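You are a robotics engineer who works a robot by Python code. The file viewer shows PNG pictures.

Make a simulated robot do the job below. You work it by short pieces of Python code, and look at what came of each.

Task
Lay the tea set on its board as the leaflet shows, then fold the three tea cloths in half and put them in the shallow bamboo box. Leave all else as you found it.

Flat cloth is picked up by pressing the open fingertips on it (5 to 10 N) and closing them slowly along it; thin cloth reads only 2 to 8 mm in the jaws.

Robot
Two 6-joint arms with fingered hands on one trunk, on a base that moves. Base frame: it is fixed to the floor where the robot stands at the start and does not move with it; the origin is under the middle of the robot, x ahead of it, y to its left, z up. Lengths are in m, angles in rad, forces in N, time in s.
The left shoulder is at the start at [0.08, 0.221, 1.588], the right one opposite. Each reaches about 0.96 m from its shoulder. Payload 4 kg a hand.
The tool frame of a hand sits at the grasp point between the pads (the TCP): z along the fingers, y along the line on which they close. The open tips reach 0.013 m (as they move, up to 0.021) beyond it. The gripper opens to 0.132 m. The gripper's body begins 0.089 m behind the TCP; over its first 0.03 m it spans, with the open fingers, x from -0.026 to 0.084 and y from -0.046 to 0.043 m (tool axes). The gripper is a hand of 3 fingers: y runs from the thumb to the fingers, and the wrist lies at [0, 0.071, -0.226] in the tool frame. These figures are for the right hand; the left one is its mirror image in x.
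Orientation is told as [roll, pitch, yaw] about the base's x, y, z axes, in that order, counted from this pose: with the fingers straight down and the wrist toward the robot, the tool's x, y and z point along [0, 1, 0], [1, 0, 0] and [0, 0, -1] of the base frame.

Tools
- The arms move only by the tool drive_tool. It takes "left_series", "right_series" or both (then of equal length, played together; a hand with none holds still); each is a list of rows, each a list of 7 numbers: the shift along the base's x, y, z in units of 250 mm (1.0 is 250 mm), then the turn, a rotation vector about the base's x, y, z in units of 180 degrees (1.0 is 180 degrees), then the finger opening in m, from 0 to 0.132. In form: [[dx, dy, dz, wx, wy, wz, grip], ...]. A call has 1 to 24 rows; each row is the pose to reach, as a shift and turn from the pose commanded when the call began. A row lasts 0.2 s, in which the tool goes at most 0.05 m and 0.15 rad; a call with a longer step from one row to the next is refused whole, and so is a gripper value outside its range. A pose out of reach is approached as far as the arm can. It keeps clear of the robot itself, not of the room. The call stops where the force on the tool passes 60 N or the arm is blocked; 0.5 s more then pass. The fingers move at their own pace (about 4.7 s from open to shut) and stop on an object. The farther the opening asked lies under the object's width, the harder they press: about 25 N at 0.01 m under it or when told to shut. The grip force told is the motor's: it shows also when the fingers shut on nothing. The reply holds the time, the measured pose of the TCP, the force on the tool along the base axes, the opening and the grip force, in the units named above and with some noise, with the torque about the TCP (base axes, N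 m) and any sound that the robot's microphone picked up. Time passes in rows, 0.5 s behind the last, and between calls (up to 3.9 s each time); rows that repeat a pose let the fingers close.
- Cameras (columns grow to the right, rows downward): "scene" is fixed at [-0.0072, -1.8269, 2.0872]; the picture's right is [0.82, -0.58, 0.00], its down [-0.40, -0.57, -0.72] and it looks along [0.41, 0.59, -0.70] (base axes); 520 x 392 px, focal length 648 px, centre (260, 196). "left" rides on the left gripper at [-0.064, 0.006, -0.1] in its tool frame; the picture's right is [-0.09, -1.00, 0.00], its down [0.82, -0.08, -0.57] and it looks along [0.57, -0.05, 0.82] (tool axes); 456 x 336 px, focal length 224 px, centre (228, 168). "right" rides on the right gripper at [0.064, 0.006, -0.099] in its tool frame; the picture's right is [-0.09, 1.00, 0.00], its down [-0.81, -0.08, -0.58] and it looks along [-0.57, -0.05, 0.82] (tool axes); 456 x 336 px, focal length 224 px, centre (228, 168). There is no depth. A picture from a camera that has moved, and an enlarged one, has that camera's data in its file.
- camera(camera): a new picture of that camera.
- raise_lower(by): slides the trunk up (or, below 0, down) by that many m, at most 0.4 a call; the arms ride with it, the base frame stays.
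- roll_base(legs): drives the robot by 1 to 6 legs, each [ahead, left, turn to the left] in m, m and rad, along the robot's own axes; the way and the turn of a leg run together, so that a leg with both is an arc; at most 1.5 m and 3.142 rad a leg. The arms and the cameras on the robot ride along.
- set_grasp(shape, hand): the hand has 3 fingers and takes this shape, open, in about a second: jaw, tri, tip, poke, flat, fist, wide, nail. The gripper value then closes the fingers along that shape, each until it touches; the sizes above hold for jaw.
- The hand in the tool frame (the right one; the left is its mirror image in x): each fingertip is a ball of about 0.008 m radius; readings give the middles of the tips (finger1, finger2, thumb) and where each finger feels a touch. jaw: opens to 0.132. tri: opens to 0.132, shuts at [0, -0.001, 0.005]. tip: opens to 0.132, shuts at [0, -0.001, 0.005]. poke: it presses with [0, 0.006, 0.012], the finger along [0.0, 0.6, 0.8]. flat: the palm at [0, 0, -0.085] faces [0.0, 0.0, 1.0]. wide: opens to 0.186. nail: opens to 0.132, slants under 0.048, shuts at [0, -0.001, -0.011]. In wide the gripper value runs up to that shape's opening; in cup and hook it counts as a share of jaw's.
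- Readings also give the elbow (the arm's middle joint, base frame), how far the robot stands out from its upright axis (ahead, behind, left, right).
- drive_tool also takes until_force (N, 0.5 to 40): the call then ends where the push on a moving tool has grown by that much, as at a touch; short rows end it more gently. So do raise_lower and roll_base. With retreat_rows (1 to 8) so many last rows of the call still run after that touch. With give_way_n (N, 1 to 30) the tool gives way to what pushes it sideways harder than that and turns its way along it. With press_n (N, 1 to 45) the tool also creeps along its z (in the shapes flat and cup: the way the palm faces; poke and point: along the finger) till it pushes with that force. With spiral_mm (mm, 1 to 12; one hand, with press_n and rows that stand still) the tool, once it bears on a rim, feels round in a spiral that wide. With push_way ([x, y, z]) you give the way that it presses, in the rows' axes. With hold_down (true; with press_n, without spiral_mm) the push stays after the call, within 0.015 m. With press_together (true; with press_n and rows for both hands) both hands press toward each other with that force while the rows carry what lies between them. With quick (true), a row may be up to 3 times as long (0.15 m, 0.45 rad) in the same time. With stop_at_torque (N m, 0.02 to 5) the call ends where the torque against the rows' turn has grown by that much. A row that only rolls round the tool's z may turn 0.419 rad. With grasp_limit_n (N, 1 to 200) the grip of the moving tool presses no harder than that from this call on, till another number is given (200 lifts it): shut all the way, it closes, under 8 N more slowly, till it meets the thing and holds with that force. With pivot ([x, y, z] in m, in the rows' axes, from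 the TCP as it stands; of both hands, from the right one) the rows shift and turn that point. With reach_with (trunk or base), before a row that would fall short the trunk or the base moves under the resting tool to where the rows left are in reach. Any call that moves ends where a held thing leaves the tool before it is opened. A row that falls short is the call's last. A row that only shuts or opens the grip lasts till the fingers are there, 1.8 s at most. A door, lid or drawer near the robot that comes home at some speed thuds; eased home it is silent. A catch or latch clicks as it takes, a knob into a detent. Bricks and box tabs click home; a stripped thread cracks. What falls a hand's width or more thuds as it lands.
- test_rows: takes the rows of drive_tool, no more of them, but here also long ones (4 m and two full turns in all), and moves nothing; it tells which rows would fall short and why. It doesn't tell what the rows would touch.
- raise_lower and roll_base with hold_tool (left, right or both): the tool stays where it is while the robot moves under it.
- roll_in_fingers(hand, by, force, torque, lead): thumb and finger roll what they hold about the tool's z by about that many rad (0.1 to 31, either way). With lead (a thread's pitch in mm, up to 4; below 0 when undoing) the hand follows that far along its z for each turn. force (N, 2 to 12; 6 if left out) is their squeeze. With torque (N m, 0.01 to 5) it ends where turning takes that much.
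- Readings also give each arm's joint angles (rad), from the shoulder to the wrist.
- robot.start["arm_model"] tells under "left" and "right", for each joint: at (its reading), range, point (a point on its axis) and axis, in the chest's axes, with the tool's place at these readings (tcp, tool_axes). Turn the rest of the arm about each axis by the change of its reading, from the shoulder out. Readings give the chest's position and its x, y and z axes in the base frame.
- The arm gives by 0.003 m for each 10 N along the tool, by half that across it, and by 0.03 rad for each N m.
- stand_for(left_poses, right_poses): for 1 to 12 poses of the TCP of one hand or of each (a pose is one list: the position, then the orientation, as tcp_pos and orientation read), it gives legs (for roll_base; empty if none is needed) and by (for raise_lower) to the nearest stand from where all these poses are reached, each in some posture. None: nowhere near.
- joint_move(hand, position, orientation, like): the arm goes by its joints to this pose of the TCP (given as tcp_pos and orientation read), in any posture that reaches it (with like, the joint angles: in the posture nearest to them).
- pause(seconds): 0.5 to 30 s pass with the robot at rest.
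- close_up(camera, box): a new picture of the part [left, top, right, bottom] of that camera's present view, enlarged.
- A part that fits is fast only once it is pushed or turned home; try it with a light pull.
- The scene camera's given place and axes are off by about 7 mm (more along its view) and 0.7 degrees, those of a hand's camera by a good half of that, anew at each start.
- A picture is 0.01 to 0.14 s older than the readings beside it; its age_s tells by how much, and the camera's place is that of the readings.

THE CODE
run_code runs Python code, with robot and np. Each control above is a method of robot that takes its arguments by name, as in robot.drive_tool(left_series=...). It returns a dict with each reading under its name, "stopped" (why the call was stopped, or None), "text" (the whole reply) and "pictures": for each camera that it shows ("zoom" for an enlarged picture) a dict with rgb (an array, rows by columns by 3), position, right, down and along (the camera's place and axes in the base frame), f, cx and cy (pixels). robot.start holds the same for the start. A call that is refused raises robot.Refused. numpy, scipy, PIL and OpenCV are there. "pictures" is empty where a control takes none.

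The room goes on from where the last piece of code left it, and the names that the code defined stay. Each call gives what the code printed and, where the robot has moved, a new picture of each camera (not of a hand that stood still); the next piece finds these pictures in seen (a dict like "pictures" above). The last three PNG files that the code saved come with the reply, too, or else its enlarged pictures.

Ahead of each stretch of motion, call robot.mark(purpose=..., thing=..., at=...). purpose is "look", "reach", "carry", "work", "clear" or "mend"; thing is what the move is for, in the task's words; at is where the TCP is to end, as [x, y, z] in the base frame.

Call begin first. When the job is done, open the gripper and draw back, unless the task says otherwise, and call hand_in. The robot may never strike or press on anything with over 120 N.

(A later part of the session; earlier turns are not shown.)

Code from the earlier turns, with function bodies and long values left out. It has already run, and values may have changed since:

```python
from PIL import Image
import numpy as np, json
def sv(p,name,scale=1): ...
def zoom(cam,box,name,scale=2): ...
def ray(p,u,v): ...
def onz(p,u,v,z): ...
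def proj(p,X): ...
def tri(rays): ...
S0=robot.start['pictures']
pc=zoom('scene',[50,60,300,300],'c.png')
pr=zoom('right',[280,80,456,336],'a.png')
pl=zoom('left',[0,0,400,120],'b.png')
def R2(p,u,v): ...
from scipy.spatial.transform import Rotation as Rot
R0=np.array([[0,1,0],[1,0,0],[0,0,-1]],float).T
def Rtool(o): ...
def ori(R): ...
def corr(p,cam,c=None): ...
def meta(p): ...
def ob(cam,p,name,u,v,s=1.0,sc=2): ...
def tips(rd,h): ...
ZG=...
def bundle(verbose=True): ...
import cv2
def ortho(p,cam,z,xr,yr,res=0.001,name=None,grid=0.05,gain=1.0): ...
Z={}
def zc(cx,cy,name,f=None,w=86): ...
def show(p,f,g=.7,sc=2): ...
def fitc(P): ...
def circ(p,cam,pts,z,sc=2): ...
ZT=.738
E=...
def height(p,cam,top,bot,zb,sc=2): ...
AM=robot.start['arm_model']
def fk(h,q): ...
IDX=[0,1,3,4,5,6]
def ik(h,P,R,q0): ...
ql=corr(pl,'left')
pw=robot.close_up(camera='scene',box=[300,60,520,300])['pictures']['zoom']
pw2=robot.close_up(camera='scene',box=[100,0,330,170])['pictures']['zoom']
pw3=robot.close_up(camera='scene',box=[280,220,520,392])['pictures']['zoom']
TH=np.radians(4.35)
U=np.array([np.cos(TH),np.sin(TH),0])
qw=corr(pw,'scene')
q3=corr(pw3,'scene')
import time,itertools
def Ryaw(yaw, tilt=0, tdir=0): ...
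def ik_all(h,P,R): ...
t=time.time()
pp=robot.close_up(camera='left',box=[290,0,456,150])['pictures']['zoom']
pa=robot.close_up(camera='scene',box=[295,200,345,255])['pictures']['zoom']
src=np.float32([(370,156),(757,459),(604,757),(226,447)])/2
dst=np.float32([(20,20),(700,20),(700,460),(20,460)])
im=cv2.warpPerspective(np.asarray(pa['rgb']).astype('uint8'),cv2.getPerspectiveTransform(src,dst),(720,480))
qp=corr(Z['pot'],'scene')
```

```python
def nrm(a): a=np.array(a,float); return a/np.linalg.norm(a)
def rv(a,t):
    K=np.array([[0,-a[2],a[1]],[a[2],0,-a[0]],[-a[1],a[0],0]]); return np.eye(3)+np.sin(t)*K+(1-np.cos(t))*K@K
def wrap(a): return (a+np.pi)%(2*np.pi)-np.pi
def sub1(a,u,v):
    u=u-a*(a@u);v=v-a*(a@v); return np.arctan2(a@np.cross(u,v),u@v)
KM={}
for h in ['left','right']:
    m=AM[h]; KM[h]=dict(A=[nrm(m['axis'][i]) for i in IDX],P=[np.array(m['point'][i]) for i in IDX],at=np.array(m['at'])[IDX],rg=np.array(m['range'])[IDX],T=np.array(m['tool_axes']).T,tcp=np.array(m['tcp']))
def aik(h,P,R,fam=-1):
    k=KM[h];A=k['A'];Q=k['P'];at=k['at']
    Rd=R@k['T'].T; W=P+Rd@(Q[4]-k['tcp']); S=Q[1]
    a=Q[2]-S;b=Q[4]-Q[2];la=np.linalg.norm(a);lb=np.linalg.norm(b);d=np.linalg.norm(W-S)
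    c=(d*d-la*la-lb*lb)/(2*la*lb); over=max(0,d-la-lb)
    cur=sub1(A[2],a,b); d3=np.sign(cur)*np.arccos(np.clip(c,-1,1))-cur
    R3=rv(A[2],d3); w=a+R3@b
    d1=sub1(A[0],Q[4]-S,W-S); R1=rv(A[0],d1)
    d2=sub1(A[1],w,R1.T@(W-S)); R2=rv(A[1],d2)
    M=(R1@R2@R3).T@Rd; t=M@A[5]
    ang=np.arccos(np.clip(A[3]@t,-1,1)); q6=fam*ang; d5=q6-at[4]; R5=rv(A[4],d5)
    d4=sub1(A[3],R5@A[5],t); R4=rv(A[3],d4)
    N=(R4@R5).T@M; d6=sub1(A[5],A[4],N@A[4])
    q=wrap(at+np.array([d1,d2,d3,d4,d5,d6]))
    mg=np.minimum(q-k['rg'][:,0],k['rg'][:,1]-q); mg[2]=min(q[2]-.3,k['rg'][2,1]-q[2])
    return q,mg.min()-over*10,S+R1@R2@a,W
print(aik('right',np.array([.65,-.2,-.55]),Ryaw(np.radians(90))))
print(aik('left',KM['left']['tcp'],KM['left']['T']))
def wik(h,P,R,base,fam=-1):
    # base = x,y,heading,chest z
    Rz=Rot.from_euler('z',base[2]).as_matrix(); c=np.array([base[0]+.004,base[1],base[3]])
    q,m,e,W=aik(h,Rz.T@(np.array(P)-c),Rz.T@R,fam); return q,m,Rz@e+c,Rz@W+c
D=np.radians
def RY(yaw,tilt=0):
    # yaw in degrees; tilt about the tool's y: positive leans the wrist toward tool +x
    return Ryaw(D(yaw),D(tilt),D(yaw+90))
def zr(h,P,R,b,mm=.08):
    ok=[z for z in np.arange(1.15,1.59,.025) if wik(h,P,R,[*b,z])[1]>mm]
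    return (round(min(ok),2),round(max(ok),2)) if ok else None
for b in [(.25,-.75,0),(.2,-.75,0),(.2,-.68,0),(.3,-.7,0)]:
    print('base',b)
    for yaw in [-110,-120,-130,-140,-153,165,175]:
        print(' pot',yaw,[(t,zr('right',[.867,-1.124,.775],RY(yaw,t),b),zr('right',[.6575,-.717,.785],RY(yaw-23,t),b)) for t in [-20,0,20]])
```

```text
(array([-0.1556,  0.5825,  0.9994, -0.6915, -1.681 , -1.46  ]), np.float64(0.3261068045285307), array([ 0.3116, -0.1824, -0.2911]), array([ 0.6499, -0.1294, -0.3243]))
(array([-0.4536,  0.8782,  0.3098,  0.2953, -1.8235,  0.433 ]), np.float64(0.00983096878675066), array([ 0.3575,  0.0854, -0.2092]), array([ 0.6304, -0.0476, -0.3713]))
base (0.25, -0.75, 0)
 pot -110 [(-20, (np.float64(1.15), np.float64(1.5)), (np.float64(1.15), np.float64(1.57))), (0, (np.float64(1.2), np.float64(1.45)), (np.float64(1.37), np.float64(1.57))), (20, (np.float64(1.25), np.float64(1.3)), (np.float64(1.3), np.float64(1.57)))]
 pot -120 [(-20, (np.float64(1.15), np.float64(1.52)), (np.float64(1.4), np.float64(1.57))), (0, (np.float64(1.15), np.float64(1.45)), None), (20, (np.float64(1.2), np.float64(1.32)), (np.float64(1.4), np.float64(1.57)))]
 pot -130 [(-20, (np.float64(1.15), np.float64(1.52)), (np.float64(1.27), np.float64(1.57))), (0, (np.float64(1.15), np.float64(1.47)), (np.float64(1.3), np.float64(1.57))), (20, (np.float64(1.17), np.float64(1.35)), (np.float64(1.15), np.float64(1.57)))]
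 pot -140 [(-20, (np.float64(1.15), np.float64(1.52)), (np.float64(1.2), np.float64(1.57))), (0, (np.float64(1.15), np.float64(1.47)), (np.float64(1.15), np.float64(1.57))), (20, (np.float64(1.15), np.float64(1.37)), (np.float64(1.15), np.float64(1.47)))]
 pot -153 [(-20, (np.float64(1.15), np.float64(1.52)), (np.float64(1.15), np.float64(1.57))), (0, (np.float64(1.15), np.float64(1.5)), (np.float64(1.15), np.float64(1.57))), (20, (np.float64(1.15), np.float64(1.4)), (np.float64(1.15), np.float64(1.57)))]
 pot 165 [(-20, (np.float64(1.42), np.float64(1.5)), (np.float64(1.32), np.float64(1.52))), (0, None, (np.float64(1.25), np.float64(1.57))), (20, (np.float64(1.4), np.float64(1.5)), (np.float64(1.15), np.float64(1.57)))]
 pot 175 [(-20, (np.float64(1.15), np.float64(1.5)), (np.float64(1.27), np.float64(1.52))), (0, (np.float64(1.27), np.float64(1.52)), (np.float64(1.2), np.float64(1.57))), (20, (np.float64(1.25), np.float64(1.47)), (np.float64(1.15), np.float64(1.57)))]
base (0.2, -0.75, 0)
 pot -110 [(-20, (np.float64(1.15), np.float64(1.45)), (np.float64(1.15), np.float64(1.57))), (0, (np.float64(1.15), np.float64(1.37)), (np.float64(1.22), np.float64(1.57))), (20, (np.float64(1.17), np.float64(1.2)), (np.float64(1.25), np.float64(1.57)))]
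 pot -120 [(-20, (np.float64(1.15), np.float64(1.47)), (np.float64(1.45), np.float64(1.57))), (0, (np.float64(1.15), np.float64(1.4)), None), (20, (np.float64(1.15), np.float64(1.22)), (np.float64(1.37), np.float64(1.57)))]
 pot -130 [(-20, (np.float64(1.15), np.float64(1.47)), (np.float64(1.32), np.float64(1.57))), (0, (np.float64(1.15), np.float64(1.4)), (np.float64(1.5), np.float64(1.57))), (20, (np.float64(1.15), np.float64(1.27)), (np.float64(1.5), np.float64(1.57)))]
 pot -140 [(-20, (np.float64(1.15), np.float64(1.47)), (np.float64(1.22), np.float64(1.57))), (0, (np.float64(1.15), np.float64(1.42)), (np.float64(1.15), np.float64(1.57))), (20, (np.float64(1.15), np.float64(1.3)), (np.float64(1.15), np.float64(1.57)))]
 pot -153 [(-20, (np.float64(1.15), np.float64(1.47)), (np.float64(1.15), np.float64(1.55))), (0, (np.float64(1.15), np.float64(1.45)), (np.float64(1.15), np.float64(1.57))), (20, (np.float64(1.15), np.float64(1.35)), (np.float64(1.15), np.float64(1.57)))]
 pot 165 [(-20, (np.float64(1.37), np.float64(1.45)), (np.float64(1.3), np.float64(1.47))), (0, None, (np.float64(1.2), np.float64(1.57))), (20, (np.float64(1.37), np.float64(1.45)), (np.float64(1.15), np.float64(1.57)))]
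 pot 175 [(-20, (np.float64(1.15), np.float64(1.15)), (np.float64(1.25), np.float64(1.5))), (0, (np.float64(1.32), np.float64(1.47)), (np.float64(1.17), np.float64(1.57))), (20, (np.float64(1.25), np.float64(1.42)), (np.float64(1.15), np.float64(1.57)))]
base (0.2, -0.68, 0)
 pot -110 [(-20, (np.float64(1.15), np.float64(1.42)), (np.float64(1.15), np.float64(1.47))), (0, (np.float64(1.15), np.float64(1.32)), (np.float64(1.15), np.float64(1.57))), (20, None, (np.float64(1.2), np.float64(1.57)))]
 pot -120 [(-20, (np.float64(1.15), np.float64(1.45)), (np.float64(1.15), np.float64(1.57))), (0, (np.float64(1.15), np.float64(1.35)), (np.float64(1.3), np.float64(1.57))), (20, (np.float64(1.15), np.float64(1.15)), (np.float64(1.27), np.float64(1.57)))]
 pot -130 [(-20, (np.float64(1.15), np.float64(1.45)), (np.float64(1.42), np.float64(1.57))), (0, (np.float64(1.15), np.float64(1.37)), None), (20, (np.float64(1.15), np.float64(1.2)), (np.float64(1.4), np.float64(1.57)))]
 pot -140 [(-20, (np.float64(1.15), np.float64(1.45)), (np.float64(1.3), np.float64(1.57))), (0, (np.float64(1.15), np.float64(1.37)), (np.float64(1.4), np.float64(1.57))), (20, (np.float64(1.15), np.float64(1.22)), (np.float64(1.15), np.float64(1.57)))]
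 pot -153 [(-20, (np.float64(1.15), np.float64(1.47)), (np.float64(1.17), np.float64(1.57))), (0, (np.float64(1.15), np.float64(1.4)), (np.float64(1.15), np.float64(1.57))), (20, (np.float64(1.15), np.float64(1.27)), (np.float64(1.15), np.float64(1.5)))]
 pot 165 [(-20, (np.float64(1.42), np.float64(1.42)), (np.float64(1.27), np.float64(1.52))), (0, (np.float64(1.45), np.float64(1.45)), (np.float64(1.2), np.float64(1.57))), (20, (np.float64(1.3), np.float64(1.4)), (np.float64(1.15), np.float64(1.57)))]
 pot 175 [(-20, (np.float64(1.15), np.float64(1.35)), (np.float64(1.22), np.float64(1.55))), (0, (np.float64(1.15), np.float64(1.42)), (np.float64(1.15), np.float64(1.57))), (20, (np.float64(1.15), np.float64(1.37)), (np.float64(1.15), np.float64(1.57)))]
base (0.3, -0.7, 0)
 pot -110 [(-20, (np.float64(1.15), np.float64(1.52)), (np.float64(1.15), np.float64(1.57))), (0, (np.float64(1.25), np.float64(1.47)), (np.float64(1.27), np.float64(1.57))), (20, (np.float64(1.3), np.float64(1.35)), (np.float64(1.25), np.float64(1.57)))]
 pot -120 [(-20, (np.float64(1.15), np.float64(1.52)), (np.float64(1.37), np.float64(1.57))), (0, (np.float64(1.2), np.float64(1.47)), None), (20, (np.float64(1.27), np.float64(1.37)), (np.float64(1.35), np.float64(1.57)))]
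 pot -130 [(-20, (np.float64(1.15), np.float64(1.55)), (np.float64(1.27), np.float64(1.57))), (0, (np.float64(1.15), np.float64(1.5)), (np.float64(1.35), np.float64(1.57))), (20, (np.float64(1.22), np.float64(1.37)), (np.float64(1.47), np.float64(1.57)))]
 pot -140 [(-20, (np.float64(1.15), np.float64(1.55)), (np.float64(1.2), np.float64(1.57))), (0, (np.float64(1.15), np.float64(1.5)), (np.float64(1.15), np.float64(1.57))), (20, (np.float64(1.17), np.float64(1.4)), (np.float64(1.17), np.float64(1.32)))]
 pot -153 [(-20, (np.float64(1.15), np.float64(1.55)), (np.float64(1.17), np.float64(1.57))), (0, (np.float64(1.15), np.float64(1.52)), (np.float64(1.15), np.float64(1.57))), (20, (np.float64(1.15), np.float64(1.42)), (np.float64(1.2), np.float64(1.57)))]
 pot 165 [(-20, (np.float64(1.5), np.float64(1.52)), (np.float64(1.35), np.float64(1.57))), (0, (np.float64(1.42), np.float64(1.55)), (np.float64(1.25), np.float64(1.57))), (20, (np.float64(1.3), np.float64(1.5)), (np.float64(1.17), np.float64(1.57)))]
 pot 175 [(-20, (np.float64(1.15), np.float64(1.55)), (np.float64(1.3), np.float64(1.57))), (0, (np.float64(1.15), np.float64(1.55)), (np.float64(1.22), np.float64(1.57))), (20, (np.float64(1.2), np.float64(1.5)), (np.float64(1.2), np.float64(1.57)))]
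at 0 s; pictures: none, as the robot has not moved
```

```python
OBJ={'pot':(.867,-1.124,.775),'hpot':(.6575,-.7174,.785),'lid1':(.7375,-.982,.762),'lid1p':(.6575,-.7174,.835),'lid2':(.7106,-1.175,.762),'lid2p':(.672,-.872,.84),
's1':(.567,-1.006,.751),'s2':(.735,-1.069,.751),'s3':(.64,-1.179,.751),'s4':(.992,-1.17,.751),'h1':(.547,-.65,.762),'h2':(.5535,-.73,.762),'h3':(.559,-.81,.762),'h4':(.566,-.89,.762),
'blue':(.772,-.828,.772),'white':(.569,-1.186,.772),'yellow':(.554,-1.108,.772),'red':(.655,-.986,.772),'caddy':(1.063,-1.086,.795),'hc':(.672,-.872,.805)}
def yr(h,P,b,t=0,mm=.08):
    ok=[]
    for y in range(60,215,5):
        q,m,e,W=wik(h,P,RY(y,t),b)
        if m>mm and q[5]<0: ok.append(y)
    return (min(ok),max(ok),round(float(wik(h,P,RY(ok[-1],t),b)[2][2]),2)) if ok else None
for b in [(.25,-.72,0,1.3),(.28,-.68,0,1.33),(.3,-.65,0,1.33),(.3,-.65,D(-10),1.3),(.33,-.62,0,1.36)]:
    print(b); print({k:yr('right',P,b,(25 if k in('caddy','hc') else 0)) for k,P in OBJ.items()})
```

```text
(0.25, -0.72, 0, 1.3)
{'pot': (60, 150, 0.96), 'hpot': (130, 200, 0.92), 'lid1': (85, 160, 0.92), 'lid1p': (140, 200, 0.92), 'lid2': (60, 135, 0.93), 'lid2p': (120, 175, 0.93), 's1': (75, 155, 0.96), 's2': (70, 150, 0.92), 's3': (60, 130, 0.92), 's4': (135, 150, 1.08), 'h1': (145, 210, 0.93), 'h2': (135, 210, 0.94), 'h3': (125, 200, 0.95), 'h4': (105, 180, 0.96), 'blue': (100, 180, 0.93), 'white': (60, 120, 0.93), 'yellow': (60, 130, 0.95), 'red': (85, 160, 0.93), 'caddy': (85, 145, 1.1), 'hc': (85, 170, 0.93)}
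(0.28, -0.68, 0, 1.33)
{'pot': (60, 145, 0.98), 'hpot': (120, 200, 0.96), 'lid1': (70, 155, 0.95), 'lid1p': (135, 200, 0.96), 'lid2': (60, 130, 0.96), 'lid2p': (110, 170, 0.96), 's1': (60, 145, 1.0), 's2': (60, 145, 0.95), 's3': (60, 125, 0.95), 's4': (135, 145, 1.1), 'h1': (140, 210, 0.97), 'h2': (130, 210, 0.99), 'h3': (115, 195, 1.01), 'h4': (90, 175, 1.02), 'blue': (95, 180, 0.95), 'white': (60, 115, 0.96), 'yellow': (60, 120, 0.98), 'red': (75, 150, 0.97), 'caddy': (75, 145, 1.11), 'hc': (80, 160, 0.98)}
(0.3, -0.65, 0, 1.33)
{'pot': (60, 140, 0.98), 'hpot': (120, 195, 0.97), 'lid1': (65, 150, 0.96), 'lid1p': (130, 195, 0.96), 'lid2': (60, 125, 0.96), 'lid2p': (105, 165, 0.97), 's1': (60, 135, 1.0), 's2': (60, 140, 0.95), 's3': (60, 120, 0.95), 's4': (120, 145, 1.09), 'h1': (140, 210, 0.98), 'h2': (130, 210, 1.01), 'h3': (110, 190, 1.03), 'h4': (85, 165, 1.03), 'blue': (90, 175, 0.95), 'white': (60, 110, 0.96), 'yellow': (60, 115, 0.97), 'red': (65, 145, 0.97), 'caddy': (65, 140, 1.08), 'hc': (75, 155, 0.98)}
(0.3, -0.65, np.float64(-0.17453292519943295), 1.3)
{'pot': (60, 140, 0.96), 'hpot': (125, 195, 0.93), 'lid1': (75, 155, 0.92), 'lid1p': (135, 195, 0.92), 'lid2': (60, 130, 0.93), 'lid2p': (110, 165, 0.93), 's1': (65, 140, 0.96), 's2': (60, 140, 0.92), 's3': (60, 120, 0.92), 's4': None, 'h1': (140, 210, 0.94), 'h2': (130, 205, 0.96), 'h3': (115, 190, 0.97), 'h4': (95, 165, 0.97), 'blue': (95, 175, 0.92), 'white': (60, 115, 0.92), 'yellow': (60, 120, 0.94), 'red': (75, 150, 0.93), 'caddy': (80, 140, 1.11), 'hc': (80, 160, 0.94)}
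(0.33, -0.62, 0, 1.36)
{'pot': (60, 135, 1.01), 'hpot': (115, 195, 1.01), 'lid1': (60, 145, 0.99), 'lid1p': (125, 195, 1.01), 'lid2': (60, 120, 0.99), 'lid2p': (90, 160, 1.01), 's1': (60, 125, 1.03), 's2': (60, 135, 0.98), 's3': (60, 115, 0.98), 's4': (125, 140, 1.11), 'h1': (135, 210, 1.02), 'h2': (120, 210, 1.06), 'h3': (95, 185, 1.08), 'h4': (65, 155, 1.07), 'blue': (85, 170, 0.99), 'white': (60, 105, 0.98), 'yellow': (60, 105, 1.0), 'red': (60, 140, 1.01), 'caddy': (65, 135, 1.09), 'hc': (65, 145, 1.03)}
at 0 s; pictures: none, as the robot has not moved
```

```python
print('leg',onz(corr(pc,'scene'),290/2,738/2,0),'leg2',onz(corr(pr,'right'),434/2,282/2,0))
for b in [(.24,-.82,0,1.3),(.24,-.82,0,1.34),(.22,-.84,D(10),1.33),(.2,-.84,D(10),1.3),(.27,-.84,0,1.37)]:
    print(b); print({k:yr('right',P,b,(25 if k in('caddy','hc') else 0)) for k,P in OBJ.items()})
```

```text
leg [ 0.4621 -0.1203  0.    ] leg2 [ 0.5625 -1.1903  0.    ]
(0.24, -0.82, 0, 1.3)
{'pot': (65, 160, 0.95), 'hpot': (135, 210, 0.93), 'lid1': (95, 175, 0.92), 'lid1p': (145, 210, 0.93), 'lid2': (70, 150, 0.92), 'lid2p': (130, 190, 0.92), 's1': (100, 175, 0.96), 's2': (80, 165, 0.92), 's3': (65, 145, 0.93), 's4': (120, 160, 1.05), 'h1': (145, 210, 0.93), 'h2': (145, 210, 0.92), 'h3': (135, 210, 0.93), 'h4': (125, 200, 0.94), 'blue': (105, 190, 0.94), 'white': (65, 140, 0.94), 'yellow': (80, 155, 0.96), 'red': (105, 175, 0.93), 'caddy': (90, 155, 1.1), 'hc': (100, 185, 0.93)}
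(0.24, -0.82, 0, 1.34)
{'pot': (60, 160, 0.99), 'hpot': (125, 210, 0.97), 'lid1': (85, 175, 0.96), 'lid1p': (135, 210, 0.97), 'lid2': (60, 150, 0.96), 'lid2p': (125, 190, 0.96), 's1': (90, 180, 1.0), 's2': (75, 165, 0.96), 's3': (60, 145, 0.97), 's4': (150, 160, 1.11), 'h1': (135, 210, 0.97), 'h2': (135, 210, 0.96), 'h3': (130, 210, 0.97), 'h4': (115, 200, 0.99), 'blue': (95, 195, 0.97), 'white': (60, 140, 0.98), 'yellow': (75, 155, 1.0), 'red': (95, 180, 0.97), 'caddy': (110, 135, 1.12), 'hc': (95, 185, 0.97)}
(0.22, -0.84, np.float64(0.17453292519943295), 1.33)
{'pot': (60, 160, 0.97), 'hpot': (130, 210, 0.96), 'lid1': (90, 175, 0.95), 'lid1p': (140, 210, 0.96), 'lid2': (65, 150, 0.95), 'lid2p': (130, 195, 0.95), 's1': (95, 180, 1.0), 's2': (75, 165, 0.95), 's3': (60, 145, 0.96), 's4': (120, 160, 1.06), 'h1': (140, 210, 0.96), 'h2': (140, 210, 0.95), 'h3': (135, 210, 0.96), 'h4': (120, 205, 0.98), 'blue': (105, 195, 0.96), 'white': (60, 140, 0.98), 'yellow': (75, 155, 1.0), 'red': (100, 180, 0.96), 'caddy': (90, 155, 1.11), 'hc': (95, 185, 0.96)}
(0.2, -0.84, np.float64(0.17453292519943295), 1.3)
{'pot': (65, 160, 0.95), 'hpot': (130, 210, 0.93), 'lid1': (95, 175, 0.92), 'lid1p': (140, 210, 0.93), 'lid2': (70, 150, 0.92), 'lid2p': (130, 190, 0.92), 's1': (100, 180, 0.96), 's2': (80, 165, 0.92), 's3': (65, 145, 0.93), 's4': (125, 160, 1.05), 'h1': (145, 210, 0.93), 'h2': (145, 210, 0.92), 'h3': (135, 210, 0.93), 'h4': (125, 200, 0.94), 'blue': (105, 190, 0.94), 'white': (65, 140, 0.94), 'yellow': (80, 155, 0.96), 'red': (105, 175, 0.93), 'caddy': (90, 155, 1.11), 'hc': (100, 185, 0.93)}
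(0.27, -0.84, 0, 1.37)
{'pot': (60, 160, 1.01), 'hpot': (120, 210, 1.0), 'lid1': (85, 180, 0.99), 'lid1p': (135, 210, 1.0), 'lid2': (60, 150, 1.0), 'lid2p': (125, 200, 1.0), 's1': (90, 185, 1.04), 's2': (70, 170, 0.99), 's3': (60, 145, 1.01), 's4': (130, 160, 1.1), 'h1': (130, 210, 1.0), 'h2': (135, 210, 0.99), 'h3': (130, 210, 1.0), 'h4': (120, 210, 1.02), 'blue': (95, 195, 1.0), 'white': (60, 140, 1.03), 'yellow': (70, 160, 1.05), 'red': (95, 185, 1.01), 'caddy': (95, 155, 1.15), 'hc': (95, 185, 1.0)}
at 0 s; pictures: none, as the robot has not moved
```

```python
from scipy.spatial.transform import Slerp
from scipy.interpolate import PchipInterpolator
ST=dict(robot.start); GR={'left':.132,'right':.132}
def upd(r):
    for k,v in r.items():
        if k not in('pictures','text'): ST[k]=v
    return r
def pos(h): return np.array(ST[h+'_tcp_pos'],float)
def rot(h): return Rtool(ST[h+'_orientation'])
def base():
    c=np.array(ST['chest position']);a=np.array(ST['chest axes'])[0]; return (c[0]-.004,c[1],np.arctan2(a[1],a[0]),c[2])
def dense(P0,Ra,g0,wps,rad=.03):
    # wps: list of (P,R or None,grip or None); corners rounded by rad
    Ps=[np.array(P0,float)];Rs=[Ra];gs=[g0]
    for w in wps:
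        Ps.append(np.array(w[0],float));Rs.append(w[1] if len(w)>1 and w[1] is not None else Rs[-1]);gs.append(w[2] if len(w)>2 and w[2] is not None else gs[-1])
    n=len(Ps)-1; N=60; ts=np.linspace(0,n,n*N+1)
    P=np.array([np.interp(ts,range(n+1),np.array(Ps)[:,i]) for i in range(3)]).T
    for k in range(1,n):
        la=np.linalg.norm(Ps[k]-Ps[k-1]);lb=np.linalg.norm(Ps[k+1]-Ps[k])
        if min(la,lb)<1e-4: continue
        ia=k*N-int(N*min(.5,rad/la)); ib=k*N+int(N*min(.5,rad/lb))
        if ia==k*N or ib==k*N: continue
        s=np.r_[np.linspace(0,.5,k*N-ia+1)[:-1],np.linspace(.5,1,ib-k*N+1)][:,None]
        P[ia:ib+1]=(1-s)**2*P[ia].copy()+2*s*(1-s)*Ps[k]+s**2*P[ib].copy()
    R=Slerp(range(n+1),Rot.from_matrix(np.array(Rs)))(ts)
    return P,R,np.interp(ts,range(n+1),gs)
def plan(W,v=.045,w=.14,rad=.03,nmin=2,gv=.02):
    Dn={h:dense(pos(h),rot(h),GR[h],W[h],rad) for h in W}
    cost=None
    for h,(P,R,g) in Dn.items():
        c=np.maximum.reduce([np.linalg.norm(np.diff(P,axis=0),axis=1)/v,(R[1:]*R[:-1].inv()).magnitude()/w,np.abs(np.diff(g))/gv])+1e-6
        cost=c if cost is None else np.maximum(cost,c)
    s=np.r_[0,np.cumsum(cost)]; L=s[-1]
    n=max(nmin,int(np.ceil(L+1.2)))
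    if n>24 and L<=23.9: n=24
    sp=np.ones(n)
    if n>=4 and n-1.2>=L: sp[0]=.55; sp[-1]=.3; sp[-2]=.95
    tt=np.cumsum(sp)/sp.sum()*L
    out={}
    for h,(P,R,g) in Dn.items():
        ii=np.interp(tt,s,np.arange(len(s)))
        Rr=Slerp(np.arange(len(s)),R)(np.clip(ii,0,len(s)-1))
        out[h]=[(np.array([np.interp(i,np.arange(len(s)),P[:,k]) for k in range(3)]),Rr[j].as_matrix(),float(np.interp(i,np.arange(len(s)),g))) for j,i in enumerate(ii)]
    return out
def torows(seq,P0,Ra):
    rows=[];prev=np.zeros(3)
    for P,R,g in seq:
        w=Rot.from_matrix(R@Ra.T).as_rotvec(); n=np.linalg.norm(w)
        if n>1e-6:
            w2=w*(n-2*np.pi)/n
            if np.linalg.norm(w2-prev)<np.linalg.norm(w-prev): w=w2
        prev=w
        rows.append([float(x) for x in np.r_[(P-P0)/.25,w/np.pi,np.clip(g,0,.132)]])
    return rows
def check(pl_,b=None):
    for h,seq in pl_.items():
        rs=[wik(h,P,R,b or base()) for P,R,g in seq]; qs=np.array([r[0] for r in rs]); ms=np.array([r[1] for r in rs])
        print(h,'rows',len(seq),'min margin %.2f at %d'%(ms.min(),ms.argmin()),'q',qs[ms.argmin()].round(2),'max dq %.2f'%(np.abs(np.diff(qs,axis=0)).max() if len(qs)>1 else 0),'elbow z %.2f'%min(r[2][2] for r in rs))
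def test(pl_):
    print(robot.test_rows(**{h+'_series':torows(s[:24],pos(h),rot(h)) for h,s in pl_.items()})['text'])
def rep(hs):
    for h in hs: print(h,'t',ST['t'],'pos',pos(h),'ori',np.degrees(ST[h+'_orientation']).round(1),'F',ST[h+'_force'],'T',ST[h+'_torque'],'w',ST[h+'_gripper_width'],'gf',ST[h+'_finger_force'],'stop',ST['stopped'])
LAST={}
def run(pl_,**kw):
    n=len(next(iter(pl_.values()))); k=int(np.ceil(n/24)); cuts=np.linspace(0,n,k+1).round().astype(int)
    ref={h:(pos(h),rot(h)) for h in pl_}
    for a,b in zip(cuts[:-1],cuts[1:]):
        r=upd(robot.drive_tool(**{h+'_series':torows(s[a:b],*ref[h]) for h,s in pl_.items()},**kw))
        LAST['r']=r
        for h,s in pl_.items(): GR[h]=s[b-1][2]; ref[h]=s[b-1][:2]
        for key in r:
            if 'sound' in key or 'short' in key: print(key,r[key])
        if r['stopped']: break
    rep(pl_); return r
def go(h,wps,v=.045,w=.14,rad=.03,nmin=2,gv=.02,**kw):
    p=plan({h:wps},v,w,rad,nmin,gv); check(p); return run(p,**kw)
STAND=(.25,-.84,0,1.337)
p0=plan({'right':[((.50,-.36,1.05),RY(80),.122),((.617,-.284,1.18),RY(160),.112)],'left':[((.48,.17,1.12),RY(-75),.132),((.33,.44,1.25),RY(-150),.132)]},rad=.2)
check(p0); test(p0)
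print(wik('left',(.58,-.40,1.0),RY(-150),STAND)); print(wik('right',(.867,-1.124,.93),RY(160),STAND))
```

```text
right rows 22 min margin -0.01 at 1 q [ 0.41  0.11  1.35 -0.42 -2.02 -0.69] max dq 0.12 elbow z 1.22
left rows 22 min margin -0.40 at 6 q [-0.37  0.37  1.44 -0.44 -2.41 -0.7 ] max dq 6.13 elbow z 1.21
left hand would fall short: row 2, 3, 4, 5, 6, 7, 8, 9, 10, 11, 12, 13, 14, 15, 16, 17, 18, 19, 20, 21, 22 (row 2: joint 5 at its end (1 is at the shoulder); short by 0.019 m and 0.087 rad; another posture of the arm reaches the last pose; with reach_with the robot looks for a place from which the rows are in reach)
right hand would fall short: row 2 (row 2: joint 5 at its end (1 is at the shoulder); short by 0.012 m and 0.07 rad; another posture of the arm reaches the last pose; with reach_with the robot looks for a place from which the rows are in reach)
left fingertips at the last pose, as now bent (base frame): [[0.257, 0.415, 1.247], [0.269, 0.394, 1.247], [0.392, 0.479, 1.248]]
right fingertips at the last pose, as now bent (base frame): [[0.542, -0.269, 1.176], [0.551, -0.247, 1.176], [0.686, -0.309, 1.177]]
(array([ 0.7673,  0.0057,  2.5451,  0.1608, -1.8652,  2.9986]), np.float64(0.0033450733143780553), array([ 0.3596, -0.5899,  0.9624]), array([ 0.5187, -0.4354,  1.2255]))
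(array([ 0.0865,  0.353 ,  1.797 , -0.1678, -1.4734, -2.9215]), np.float64(0.0804638479854125), array([ 0.4953, -1.0736,  0.9993]), array([ 0.8006, -1.0999,  1.1557]))
at 0 s; pictures: scene
```

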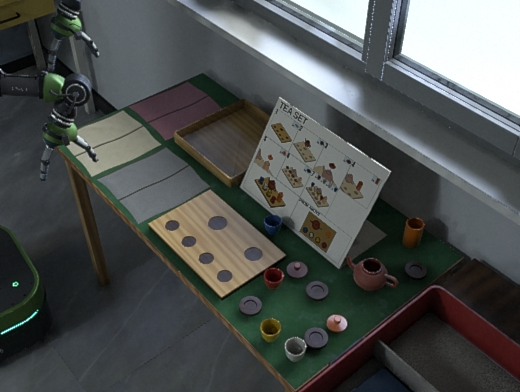

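```python
def wfk(h,q6,b):
    q=np.zeros(7);q[IDX]=q6; P,R,_=fk(h,q); Rz=Rot.from_euler('z',b[2]).as_matrix()
    return Rz@P+np.array([b[0]+.004,b[1],b[3]]),Rz@R
def jw(h,P,R,g=None,n=6,start=None):
    b=base(); P0,Ra=start or (pos(h),rot(h))
    qa=wik(h,P0,Ra,b)[0];qb=wik(h,P,R,b)[0]; g=GR[h] if g is None else g
    return [(*wfk(h,qa+(qb-qa)*s,b),GR[h]+(g-GR[h])*s) for s in np.arange(1,n)/n]+[(np.array(P),R,g)]
print(wik('left',(.52,-.22,.96),RY(-85),STAND))
p0=plan({'right':jw('right',(.617,-.284,1.18),RY(158),.112),'left':jw('left',(.27,.62,1.21),RY(-85))},rad=.2)
check(p0); test(p0)
for h in p0: print(np.array([s[0] for s in p0[h]])[::3])
```

```text
(array([ 1.0305,  0.19  ,  2.1454, -0.3942, -1.7258, -2.7003]), np.float64(0.2813110948477635), array([ 0.3862, -0.525 ,  0.9761]), array([ 0.5262, -0.2905,  1.1855]))
right rows 24 min margin 0.01 at 0 q [ 0.46  0.11  1.3  -0.33 -2.   -0.58] max dq 0.11 elbow z 1.22
left rows 24 min margin 0.05 at 0 q [-0.42  0.86  0.35  0.27 -1.82  0.35] max dq 0.16 elbow z 1.23
every row is in reach
left fingertips at the last pose, as now bent (base frame): [[0.262, 0.547, 1.207], [0.286, 0.549, 1.207], [0.261, 0.696, 1.208]]
right fingertips at the last pose, as now bent (base frame): [[0.543, -0.267, 1.176], [0.552, -0.244, 1.176], [0.686, -0.311, 1.177]]
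[[ 0.3837 -0.4015  0.8993]
 [ 0.4437 -0.3762  0.9333]
 [ 0.4901 -0.3492  0.9723]
 [ 0.5238 -0.3246  1.0134]
 [ 0.5484 -0.306   1.0532]
 [ 0.5684 -0.2944  1.0904]
 [ 0.5876 -0.2881  1.1267]
 [ 0.6083 -0.285   1.1643]]
[[ 0.5819 -0.0351  0.9903]
 [ 0.6627  0.0528  1.0101]
 [ 0.702   0.1625  1.0404]
 [ 0.6919  0.2836  1.0743]
 [ 0.6366  0.3985  1.106 ]
 [ 0.5497  0.493   1.1348]
 [ 0.4416  0.5626  1.1637]
 [ 0.3211  0.6051  1.1962]]
at 0 s; pictures: scene
```

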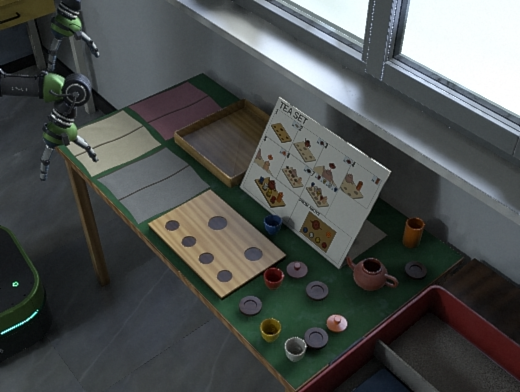

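```python
robot.mark(purpose='reach',thing='teapot',at=[.867,-1.124,.93])
r=run(p0); print(r['text'])
PIC={}
def snap(cam,key,f=None,g=.7):
    p=robot.camera(camera=cam)['pictures'][cam]; PIC[key]=p
    if f: show(p,f,g)
    return p
snap('right','r1','a.png'); 
```

```text
right t 6.2 pos [ 0.6162 -0.2834  1.1812] ori [  0.   -0.1 157.9] F [0.0, -0.1, 0.0] T [0.03, -0.01, 0.0] w 0.1107 gf 0.1 stop None
left t 6.2 pos [0.2677 0.6216 1.2118] ori [ -0.1  -0.2 -85.1] F [0.6, 0.7, 0.3] T [-0.12, 0.1, 0.03] w 0.1318 gf 0.1 stop None
t: 6.2
left_tcp_pos: [0.2677, 0.6216, 1.2118]
left_orientation: [-0.002, -0.003, -1.485]
left_force: [0.6, 0.7, 0.3]
left_torque: [-0.12, 0.1, 0.03]
left_gripper_width: 0.1318
left_finger_force: 0.1
left_shape: jaw
left_fingertips: [[-0.012, 0.0743, 0.0049], [0.0118, 0.0739, 0.0053], [-0.0004, -0.0752, 0.0043]]
left_joint angles: [1.047, 0.195, 0.0, 2.149, -0.38, -1.731, -2.712]
left_elbow: [0.135, 0.316, 1.227]
right_tcp_pos: [0.6162, -0.2834, 1.1812]
right_orientation: [0.0, -0.002, 2.756]
right_force: [0.0, -0.1, 0.0]
right_torque: [0.03, -0.01, 0.0]
right_gripper_width: 0.1107
right_finger_force: 0.1
right_shape: jaw
right_fingertips: [[0.0118, 0.0652, 0.0048], [-0.0123, 0.0635, 0.0044], [0.0, -0.0651, 0.0037]]
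right_joint angles: [0.079, 0.351, 0.0, 1.812, -0.195, -1.491, -2.887]
right_elbow: [0.244, -0.234, 1.249]
left joints allow a turn about the tool's z of: [0.349, -0.698]
right joints allow a turn about the tool's z of: [1.222, 0.0]
trunk travel left (down, up): [-0.84, 0.0]
robot x, y, heading: [-0.0006, -0.0034, -0.004]
stands out: [0.69, 0.29, 0.71, 0.37]
chest position: [0.0033, 0.0011, 1.5874]
chest axes: [[1.0, 0.0, -0.0021], [0.0, 1.0, -0.0007], [0.0021, 0.0007, 1.0]]
at 6 s; pictures: scene, right, left, a.png
```

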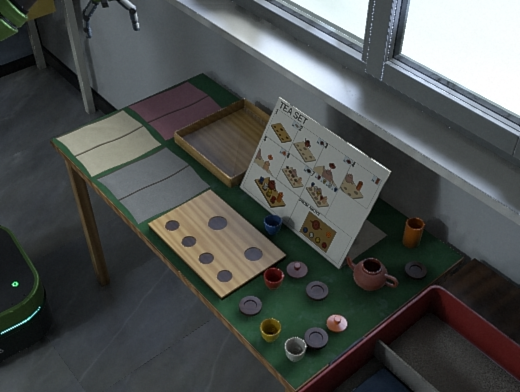

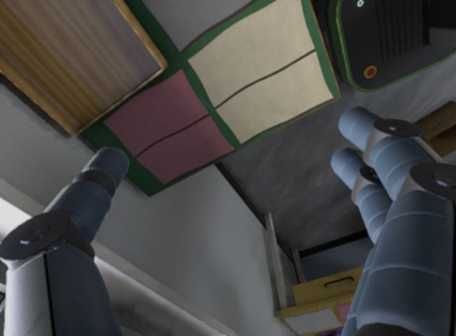

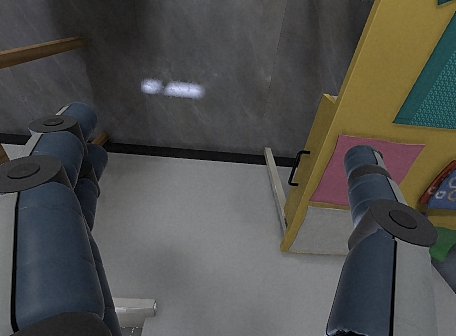

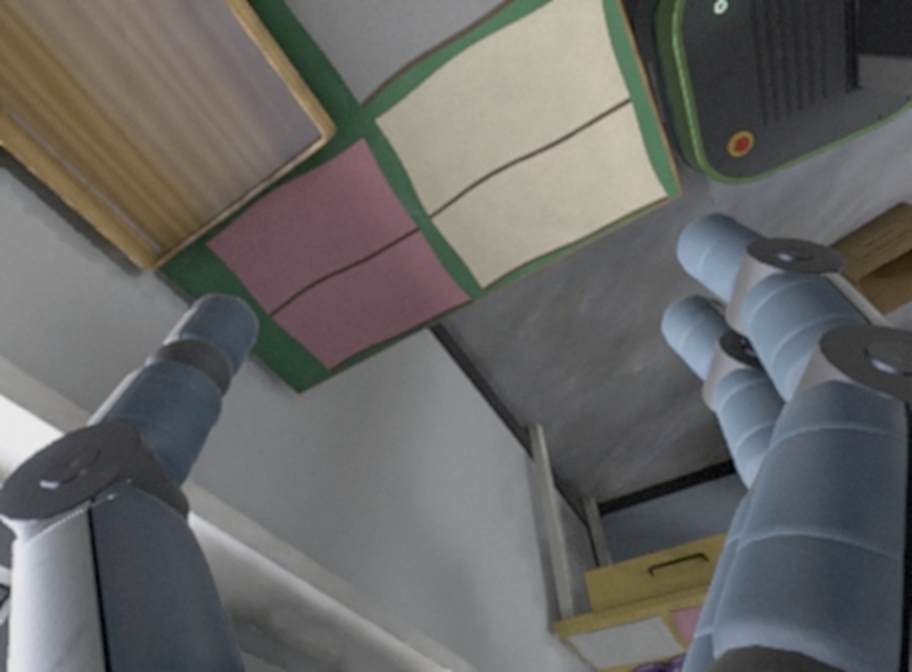

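```python
def cu(cam,box,key,f=None,g=.7):
    p=robot.close_up(camera=cam,box=[float(x) for x in box])['pictures']['zoom']; PIC[key]=p
    if f: show(p,f,g)
    return p
cu('right',[60,20,280,200],'r1a','a.png'); cu('scene',[45,60,245,210],'s1a','b.png'); cu('scene',[70,0,156,65],'s1b','c.png')
tr1=tips(ST,'right')
```

```text
at 6 s; pictures: a.png, b.png, c.png
```

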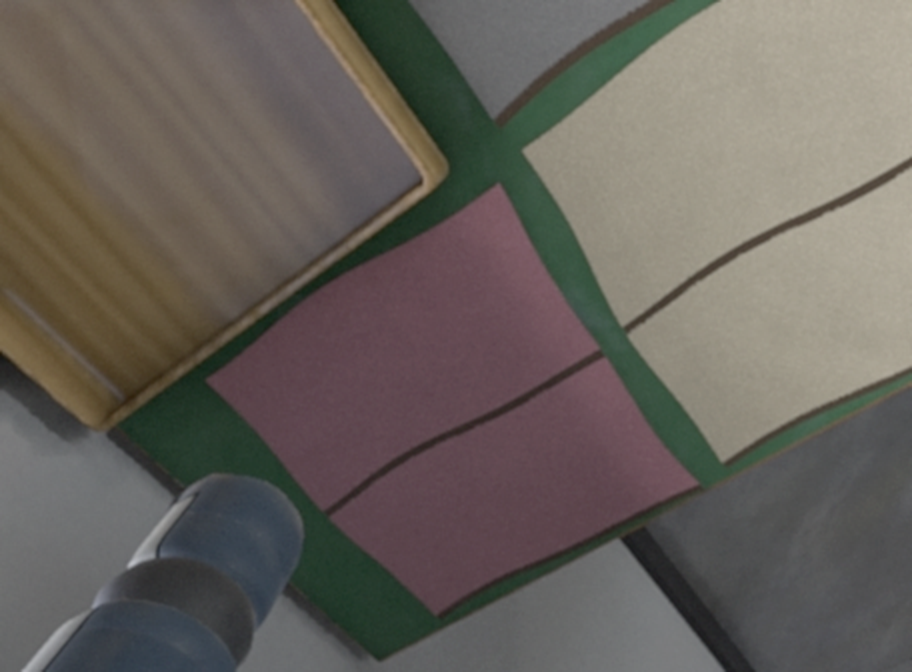

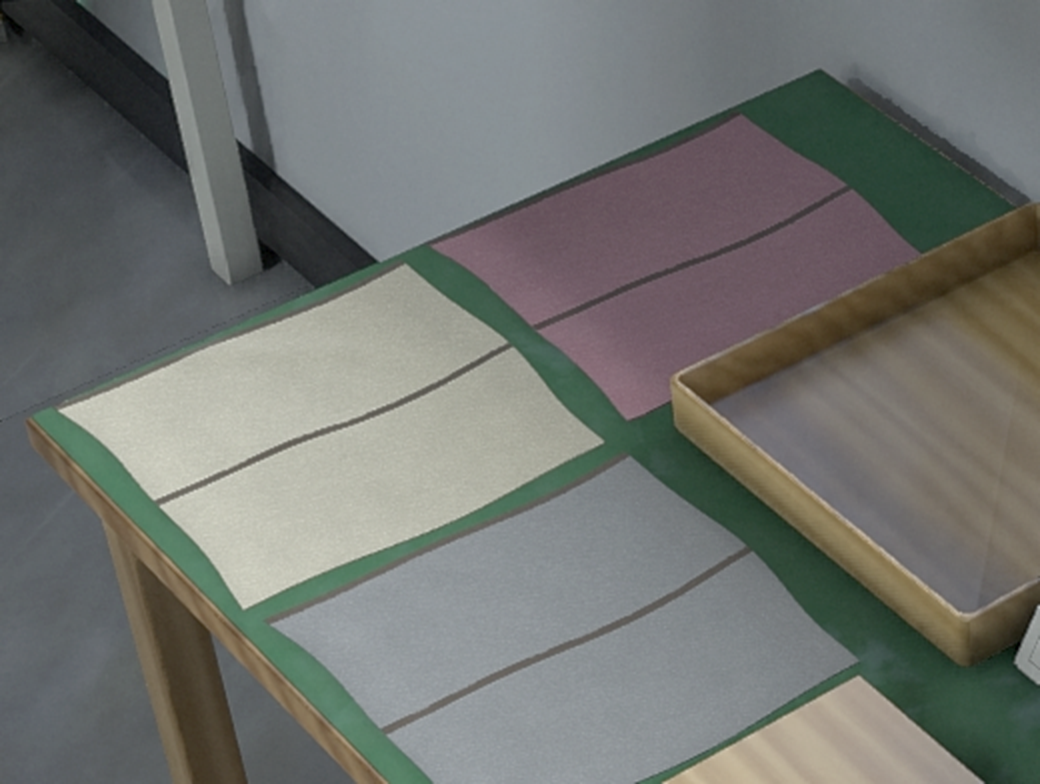

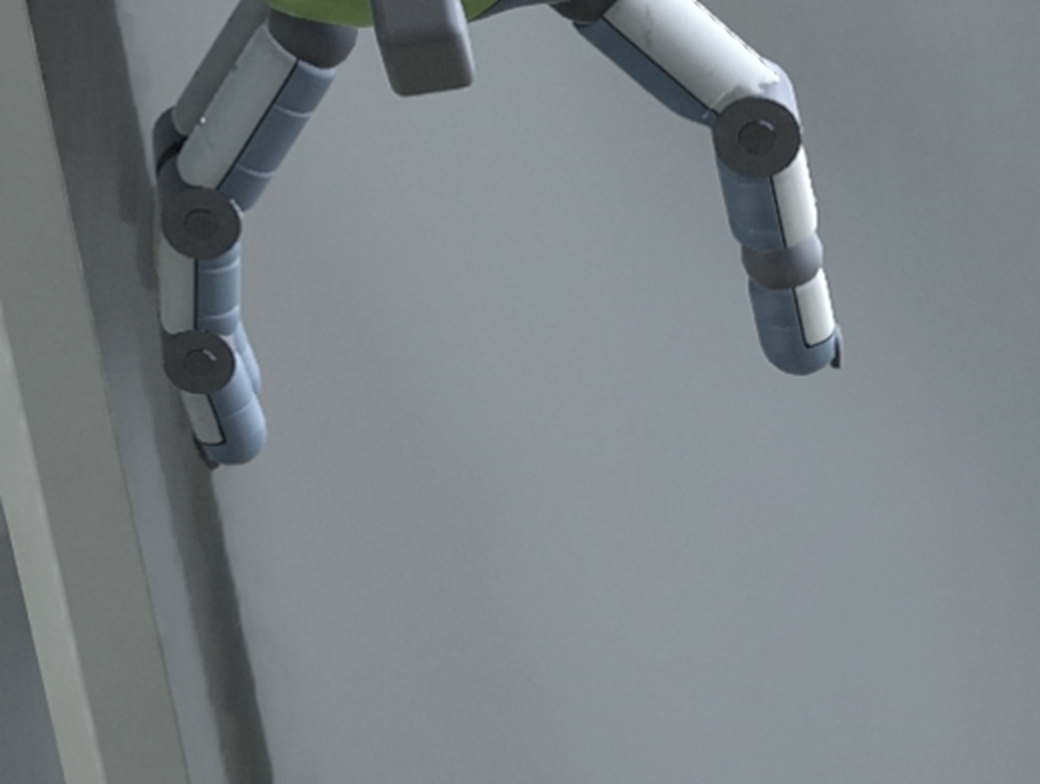

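```python
for n,a,b in [('greyFL',(627,453),(497,125)),('beigeFR',(604,441),(522,150)),('pinkNR',(627,420),(500,182)),('beigeFm',(511,346),(625,331)),('pinkNm',(535,328),(604,352)),('beigefar',(404,262),(723,465)),('pinknear',(428,244),(703,487)),('pinkFm',(851,188),(327,514)),('pinkFL',(741,112),(440,618))]:
    ob('scene',PIC['s1a'],n,*a); ob('right',PIC['r1a'],n,*b); ZG[n]='cloth'
ob('scene',PIC['s1a'],'tabFL',821,68); ob('right',PIC['r1a'],'tabFL',380,660)
for n,a,b in [('beigeNm',(158,503),(630,100)),('beigeNL',(58,406),(669,198))]:
    ob('scene',PIC['s1a'],n,*a); ob('right',PIC['r1'],n,*b); ZG[n]='cloth'
ob('scene',PIC['s1b'],tr1[0],234,432,3); ob('scene',PIC['s1b'],tr1[2],799,339,3)
bundle()
def plane(p,cam,a,b,sc=2):
    q=corr(p,cam);o,d1=ray(q,a[0]/sc,a[1]/sc);_,d2=ray(q,b[0]/sc,b[1]/sc);n=nrm(np.cross(d1,d2));return n,n@o
def line_at(p1,p2,y): return np.linalg.solve([p1[0],p2[0],[0,1,0]],[p1[1],p2[1],y])
X=line_at(plane(pw,'scene',(1039,538),(400,122)),plane(PIC['r1'],'right',(0,355),(470,671)),-.4); print('sill lower edge',X,X@U)
X=line_at(plane(pw,'scene',(1039,505),(400,98)),plane(PIC['r1'],'right',(0,394),(420,671)),-.4); print('sill upper edge',X,X@U)
robot.mark(purpose='reach',thing='teapot',at=[.867,-1.124,.93])
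r=upd(robot.roll_base(legs=[[.25,-.84,0]])); print(r['text'])
```

```text
{'scene': array([ 0.0049, -0.0001,  0.0053,  0.0104,  0.011 ,  0.0096]), 'left': array([ 0.001 ,  0.0004,  0.0008, -0.0007,  0.0014,  0.0002]), 'right': array([ 0.002 ,  0.0011,  0.0021, -0.0008, -0.0092, -0.0017])}
sd [0.0054 0.0048 0.0049 0.0026 0.0028 0.0026 0.0026 0.0027 0.0034 0.0059
 0.0058 0.0063 0.0021 0.0021 0.002  0.0036 0.0038 0.0041]
{'board': np.float64(0.755222847194925), 'cloth': np.float64(0.741628591697097)} [0.0017 0.0017]
beigeFR [ 0.7081 -0.3018  0.7417] [0.0015 0.0017 0.0017]
beigeFm [ 0.7085 -0.1787  0.7416] [0.0016 0.0018 0.0017]
beigeNL [ 0.4434 -0.0662  0.7417] [0.0016 0.0023 0.0017]
beigeNm [ 0.4553 -0.1921  0.7416] [0.0014 0.002  0.0017]
beigefar [ 0.6947 -0.0566  0.7416] [0.0016 0.0019 0.0017]
boardc [ 0.4923 -0.6043  0.7549] [0.0015 0.0019 0.0018]
boardc2 [ 0.5186 -0.9454  0.7553] [0.0023 0.0027 0.0018]
greyFL [ 0.7139 -0.3199  0.7416] [0.0015 0.0017 0.0017]
greycorner [ 0.4771 -0.5774  0.7416] [0.0014 0.0019 0.0017]
greyline [ 0.4757 -0.4569  0.7416] [0.0012 0.0015 0.0017]
h1 [ 0.5461 -0.6526  0.7553] [0.0016 0.002  0.0018]
h2 [ 0.5518 -0.7323  0.7553] [0.0018 0.0023 0.0018]
h3 [ 0.5578 -0.8118  0.7552] [0.002  0.0024 0.0018]
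h4 [ 0.5636 -0.892   0.7552] [0.0022 0.0026 0.0018]
pinkFL [ 0.9695 -0.035   0.7416] [0.0025 0.0028 0.0018]
pinkFm [ 0.983  -0.1587  0.7416] [0.0025 0.0025 0.0017]
pinkNR [ 0.7299 -0.2929  0.7418] [0.0016 0.0017 0.0017]
pinkNm [ 0.7292 -0.1722  0.7416] [0.0016 0.0019 0.0017]
pinknear [ 0.7171 -0.0477  0.7416] [0.0016 0.002  0.0017]
tabFL [ 1.0474 -0.018   0.7388] [0.0041 0.0048 0.0046]
rms 0.43726227957218294 []
sill lower edge [ 1.1015 -0.4     0.9427] 1.0679858404807636
sill upper edge [ 1.0906 -0.4     0.9774] 1.0571266553078107
t: 11.1
left_tcp_pos: [0.5185, -0.2244, 1.2111]
left_orientation: [0.0, -0.005, -1.491]
left_force: [1.0, -0.4, 0.2]
left_torque: [0.05, 0.16, 0.06]
left_gripper_width: 0.1318
left_finger_force: 0.1
left_shape: jaw
left_fingertips: [[-0.012, 0.0743, 0.0049], [0.0118, 0.0739, 0.0053], [-0.0004, -0.0752, 0.0043]]
left_joint angles: [1.047, 0.195, 0.0, 2.149, -0.38, -1.731, -2.712]
left_elbow: [0.385, -0.53, 1.227]
right_tcp_pos: [0.8613, -1.1311, 1.1815]
right_orientation: [0.002, -0.002, 2.749]
right_force: [0.0, 0.1, 0.0]
right_torque: [0.0, 0.0, -0.01]
right_gripper_width: 0.1107
right_finger_force: 0.0
right_shape: jaw
right_fingertips: [[0.0118, 0.0652, 0.0048], [-0.0123, 0.0635, 0.0044], [0.0, -0.0651, 0.0037]]
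right_joint angles: [0.079, 0.351, 0.0, 1.813, -0.195, -1.491, -2.887]
right_elbow: [0.49, -1.081, 1.248]
trunk travel left (down, up): [-0.84, 0.0]
robot x, y, heading: [0.2443, -0.8449, -0.009]
stands out: [0.69, 0.29, 0.71, 0.37]
chest position: [0.2506, -0.8429, 1.5874]
chest axes: [[1.0, -0.0058, -0.0017], [0.0058, 1.0, -0.0018], [0.0018, 0.0018, 1.0]]
at 11 s; pictures: scene, right, left
```

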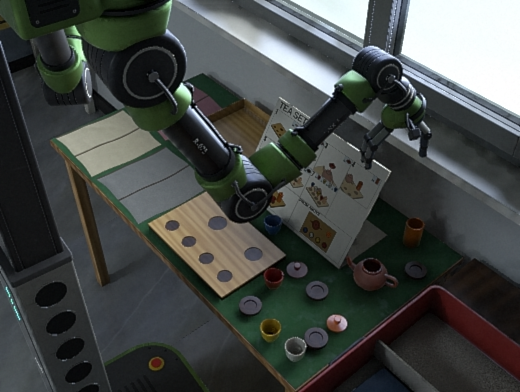

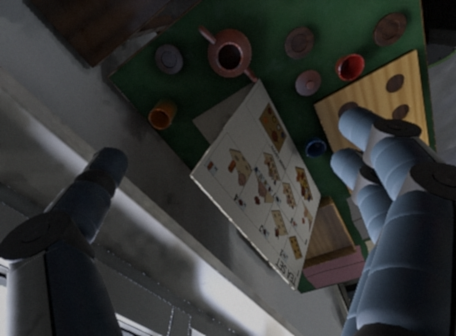

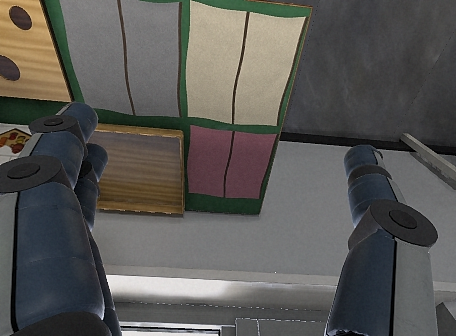

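```python
snap('right','r2'); snap('left','l2')
cu('right',[135,15,285,140],'r2a','a.png',.55); cu('right',[270,0,430,165],'r2b','b.png',.55); cu('scene',[352,110,438,175],'s2a','c.png')
cu('left',[40,0,330,215],'l2a')
tr2=tips(ST,'right')
```

```text
at 11 s; pictures: a.png, b.png, c.png
```

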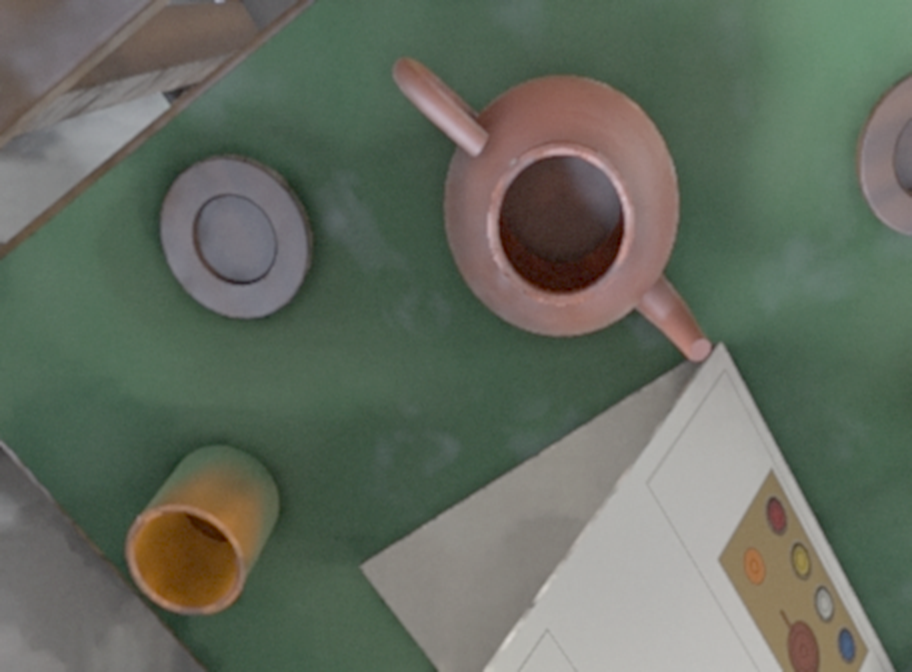

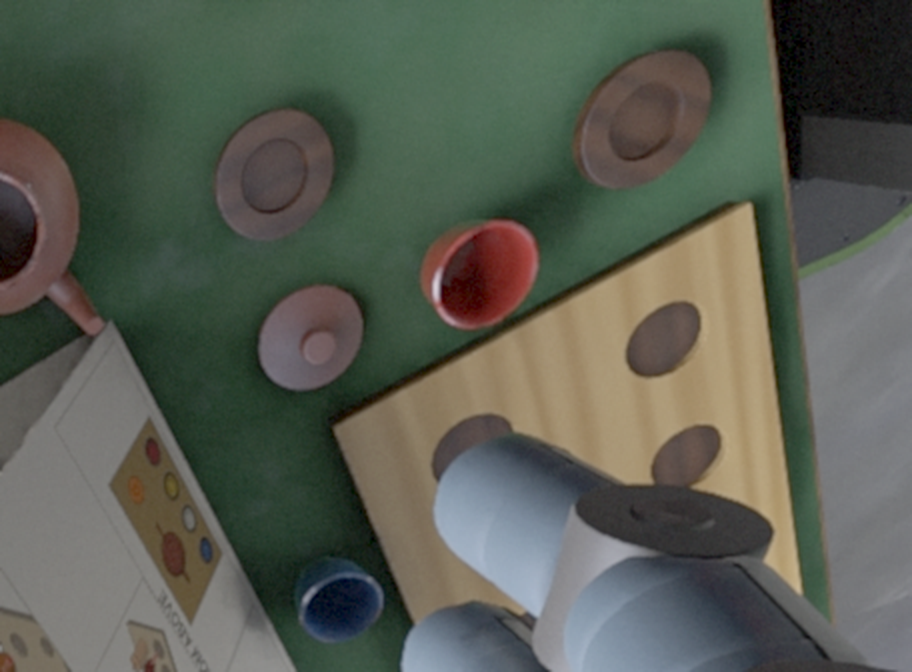

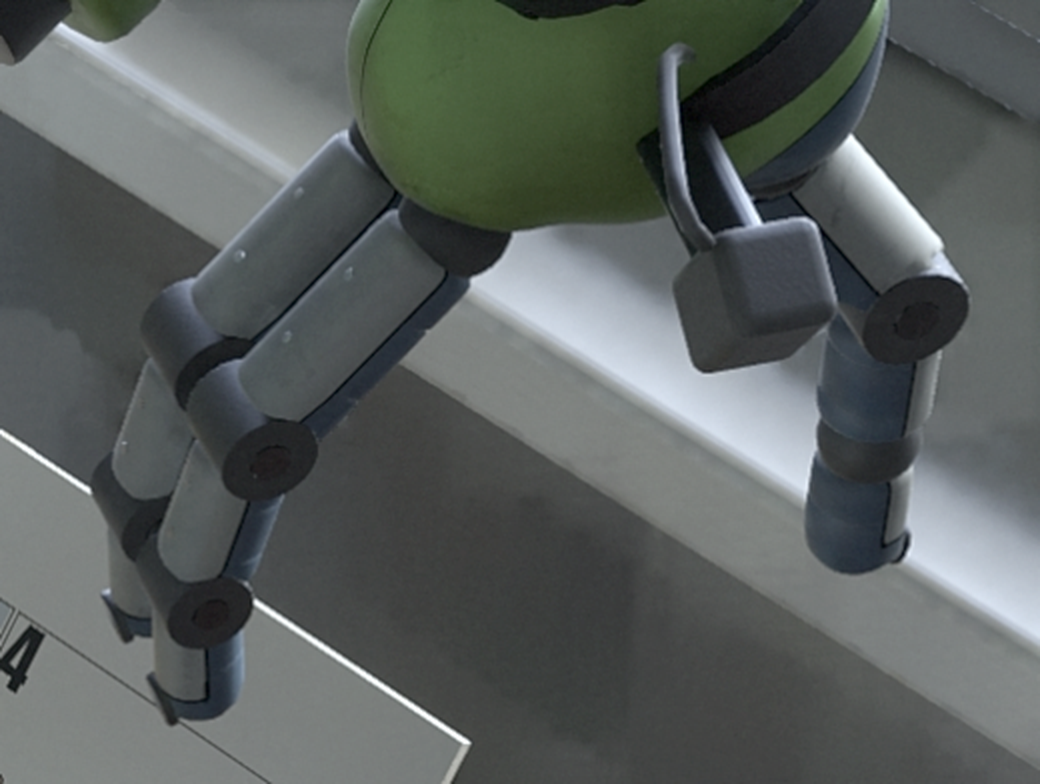

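```python
show(PIC['l2a'],'a.png')
```

```text
at 11 s; pictures: a.png
```

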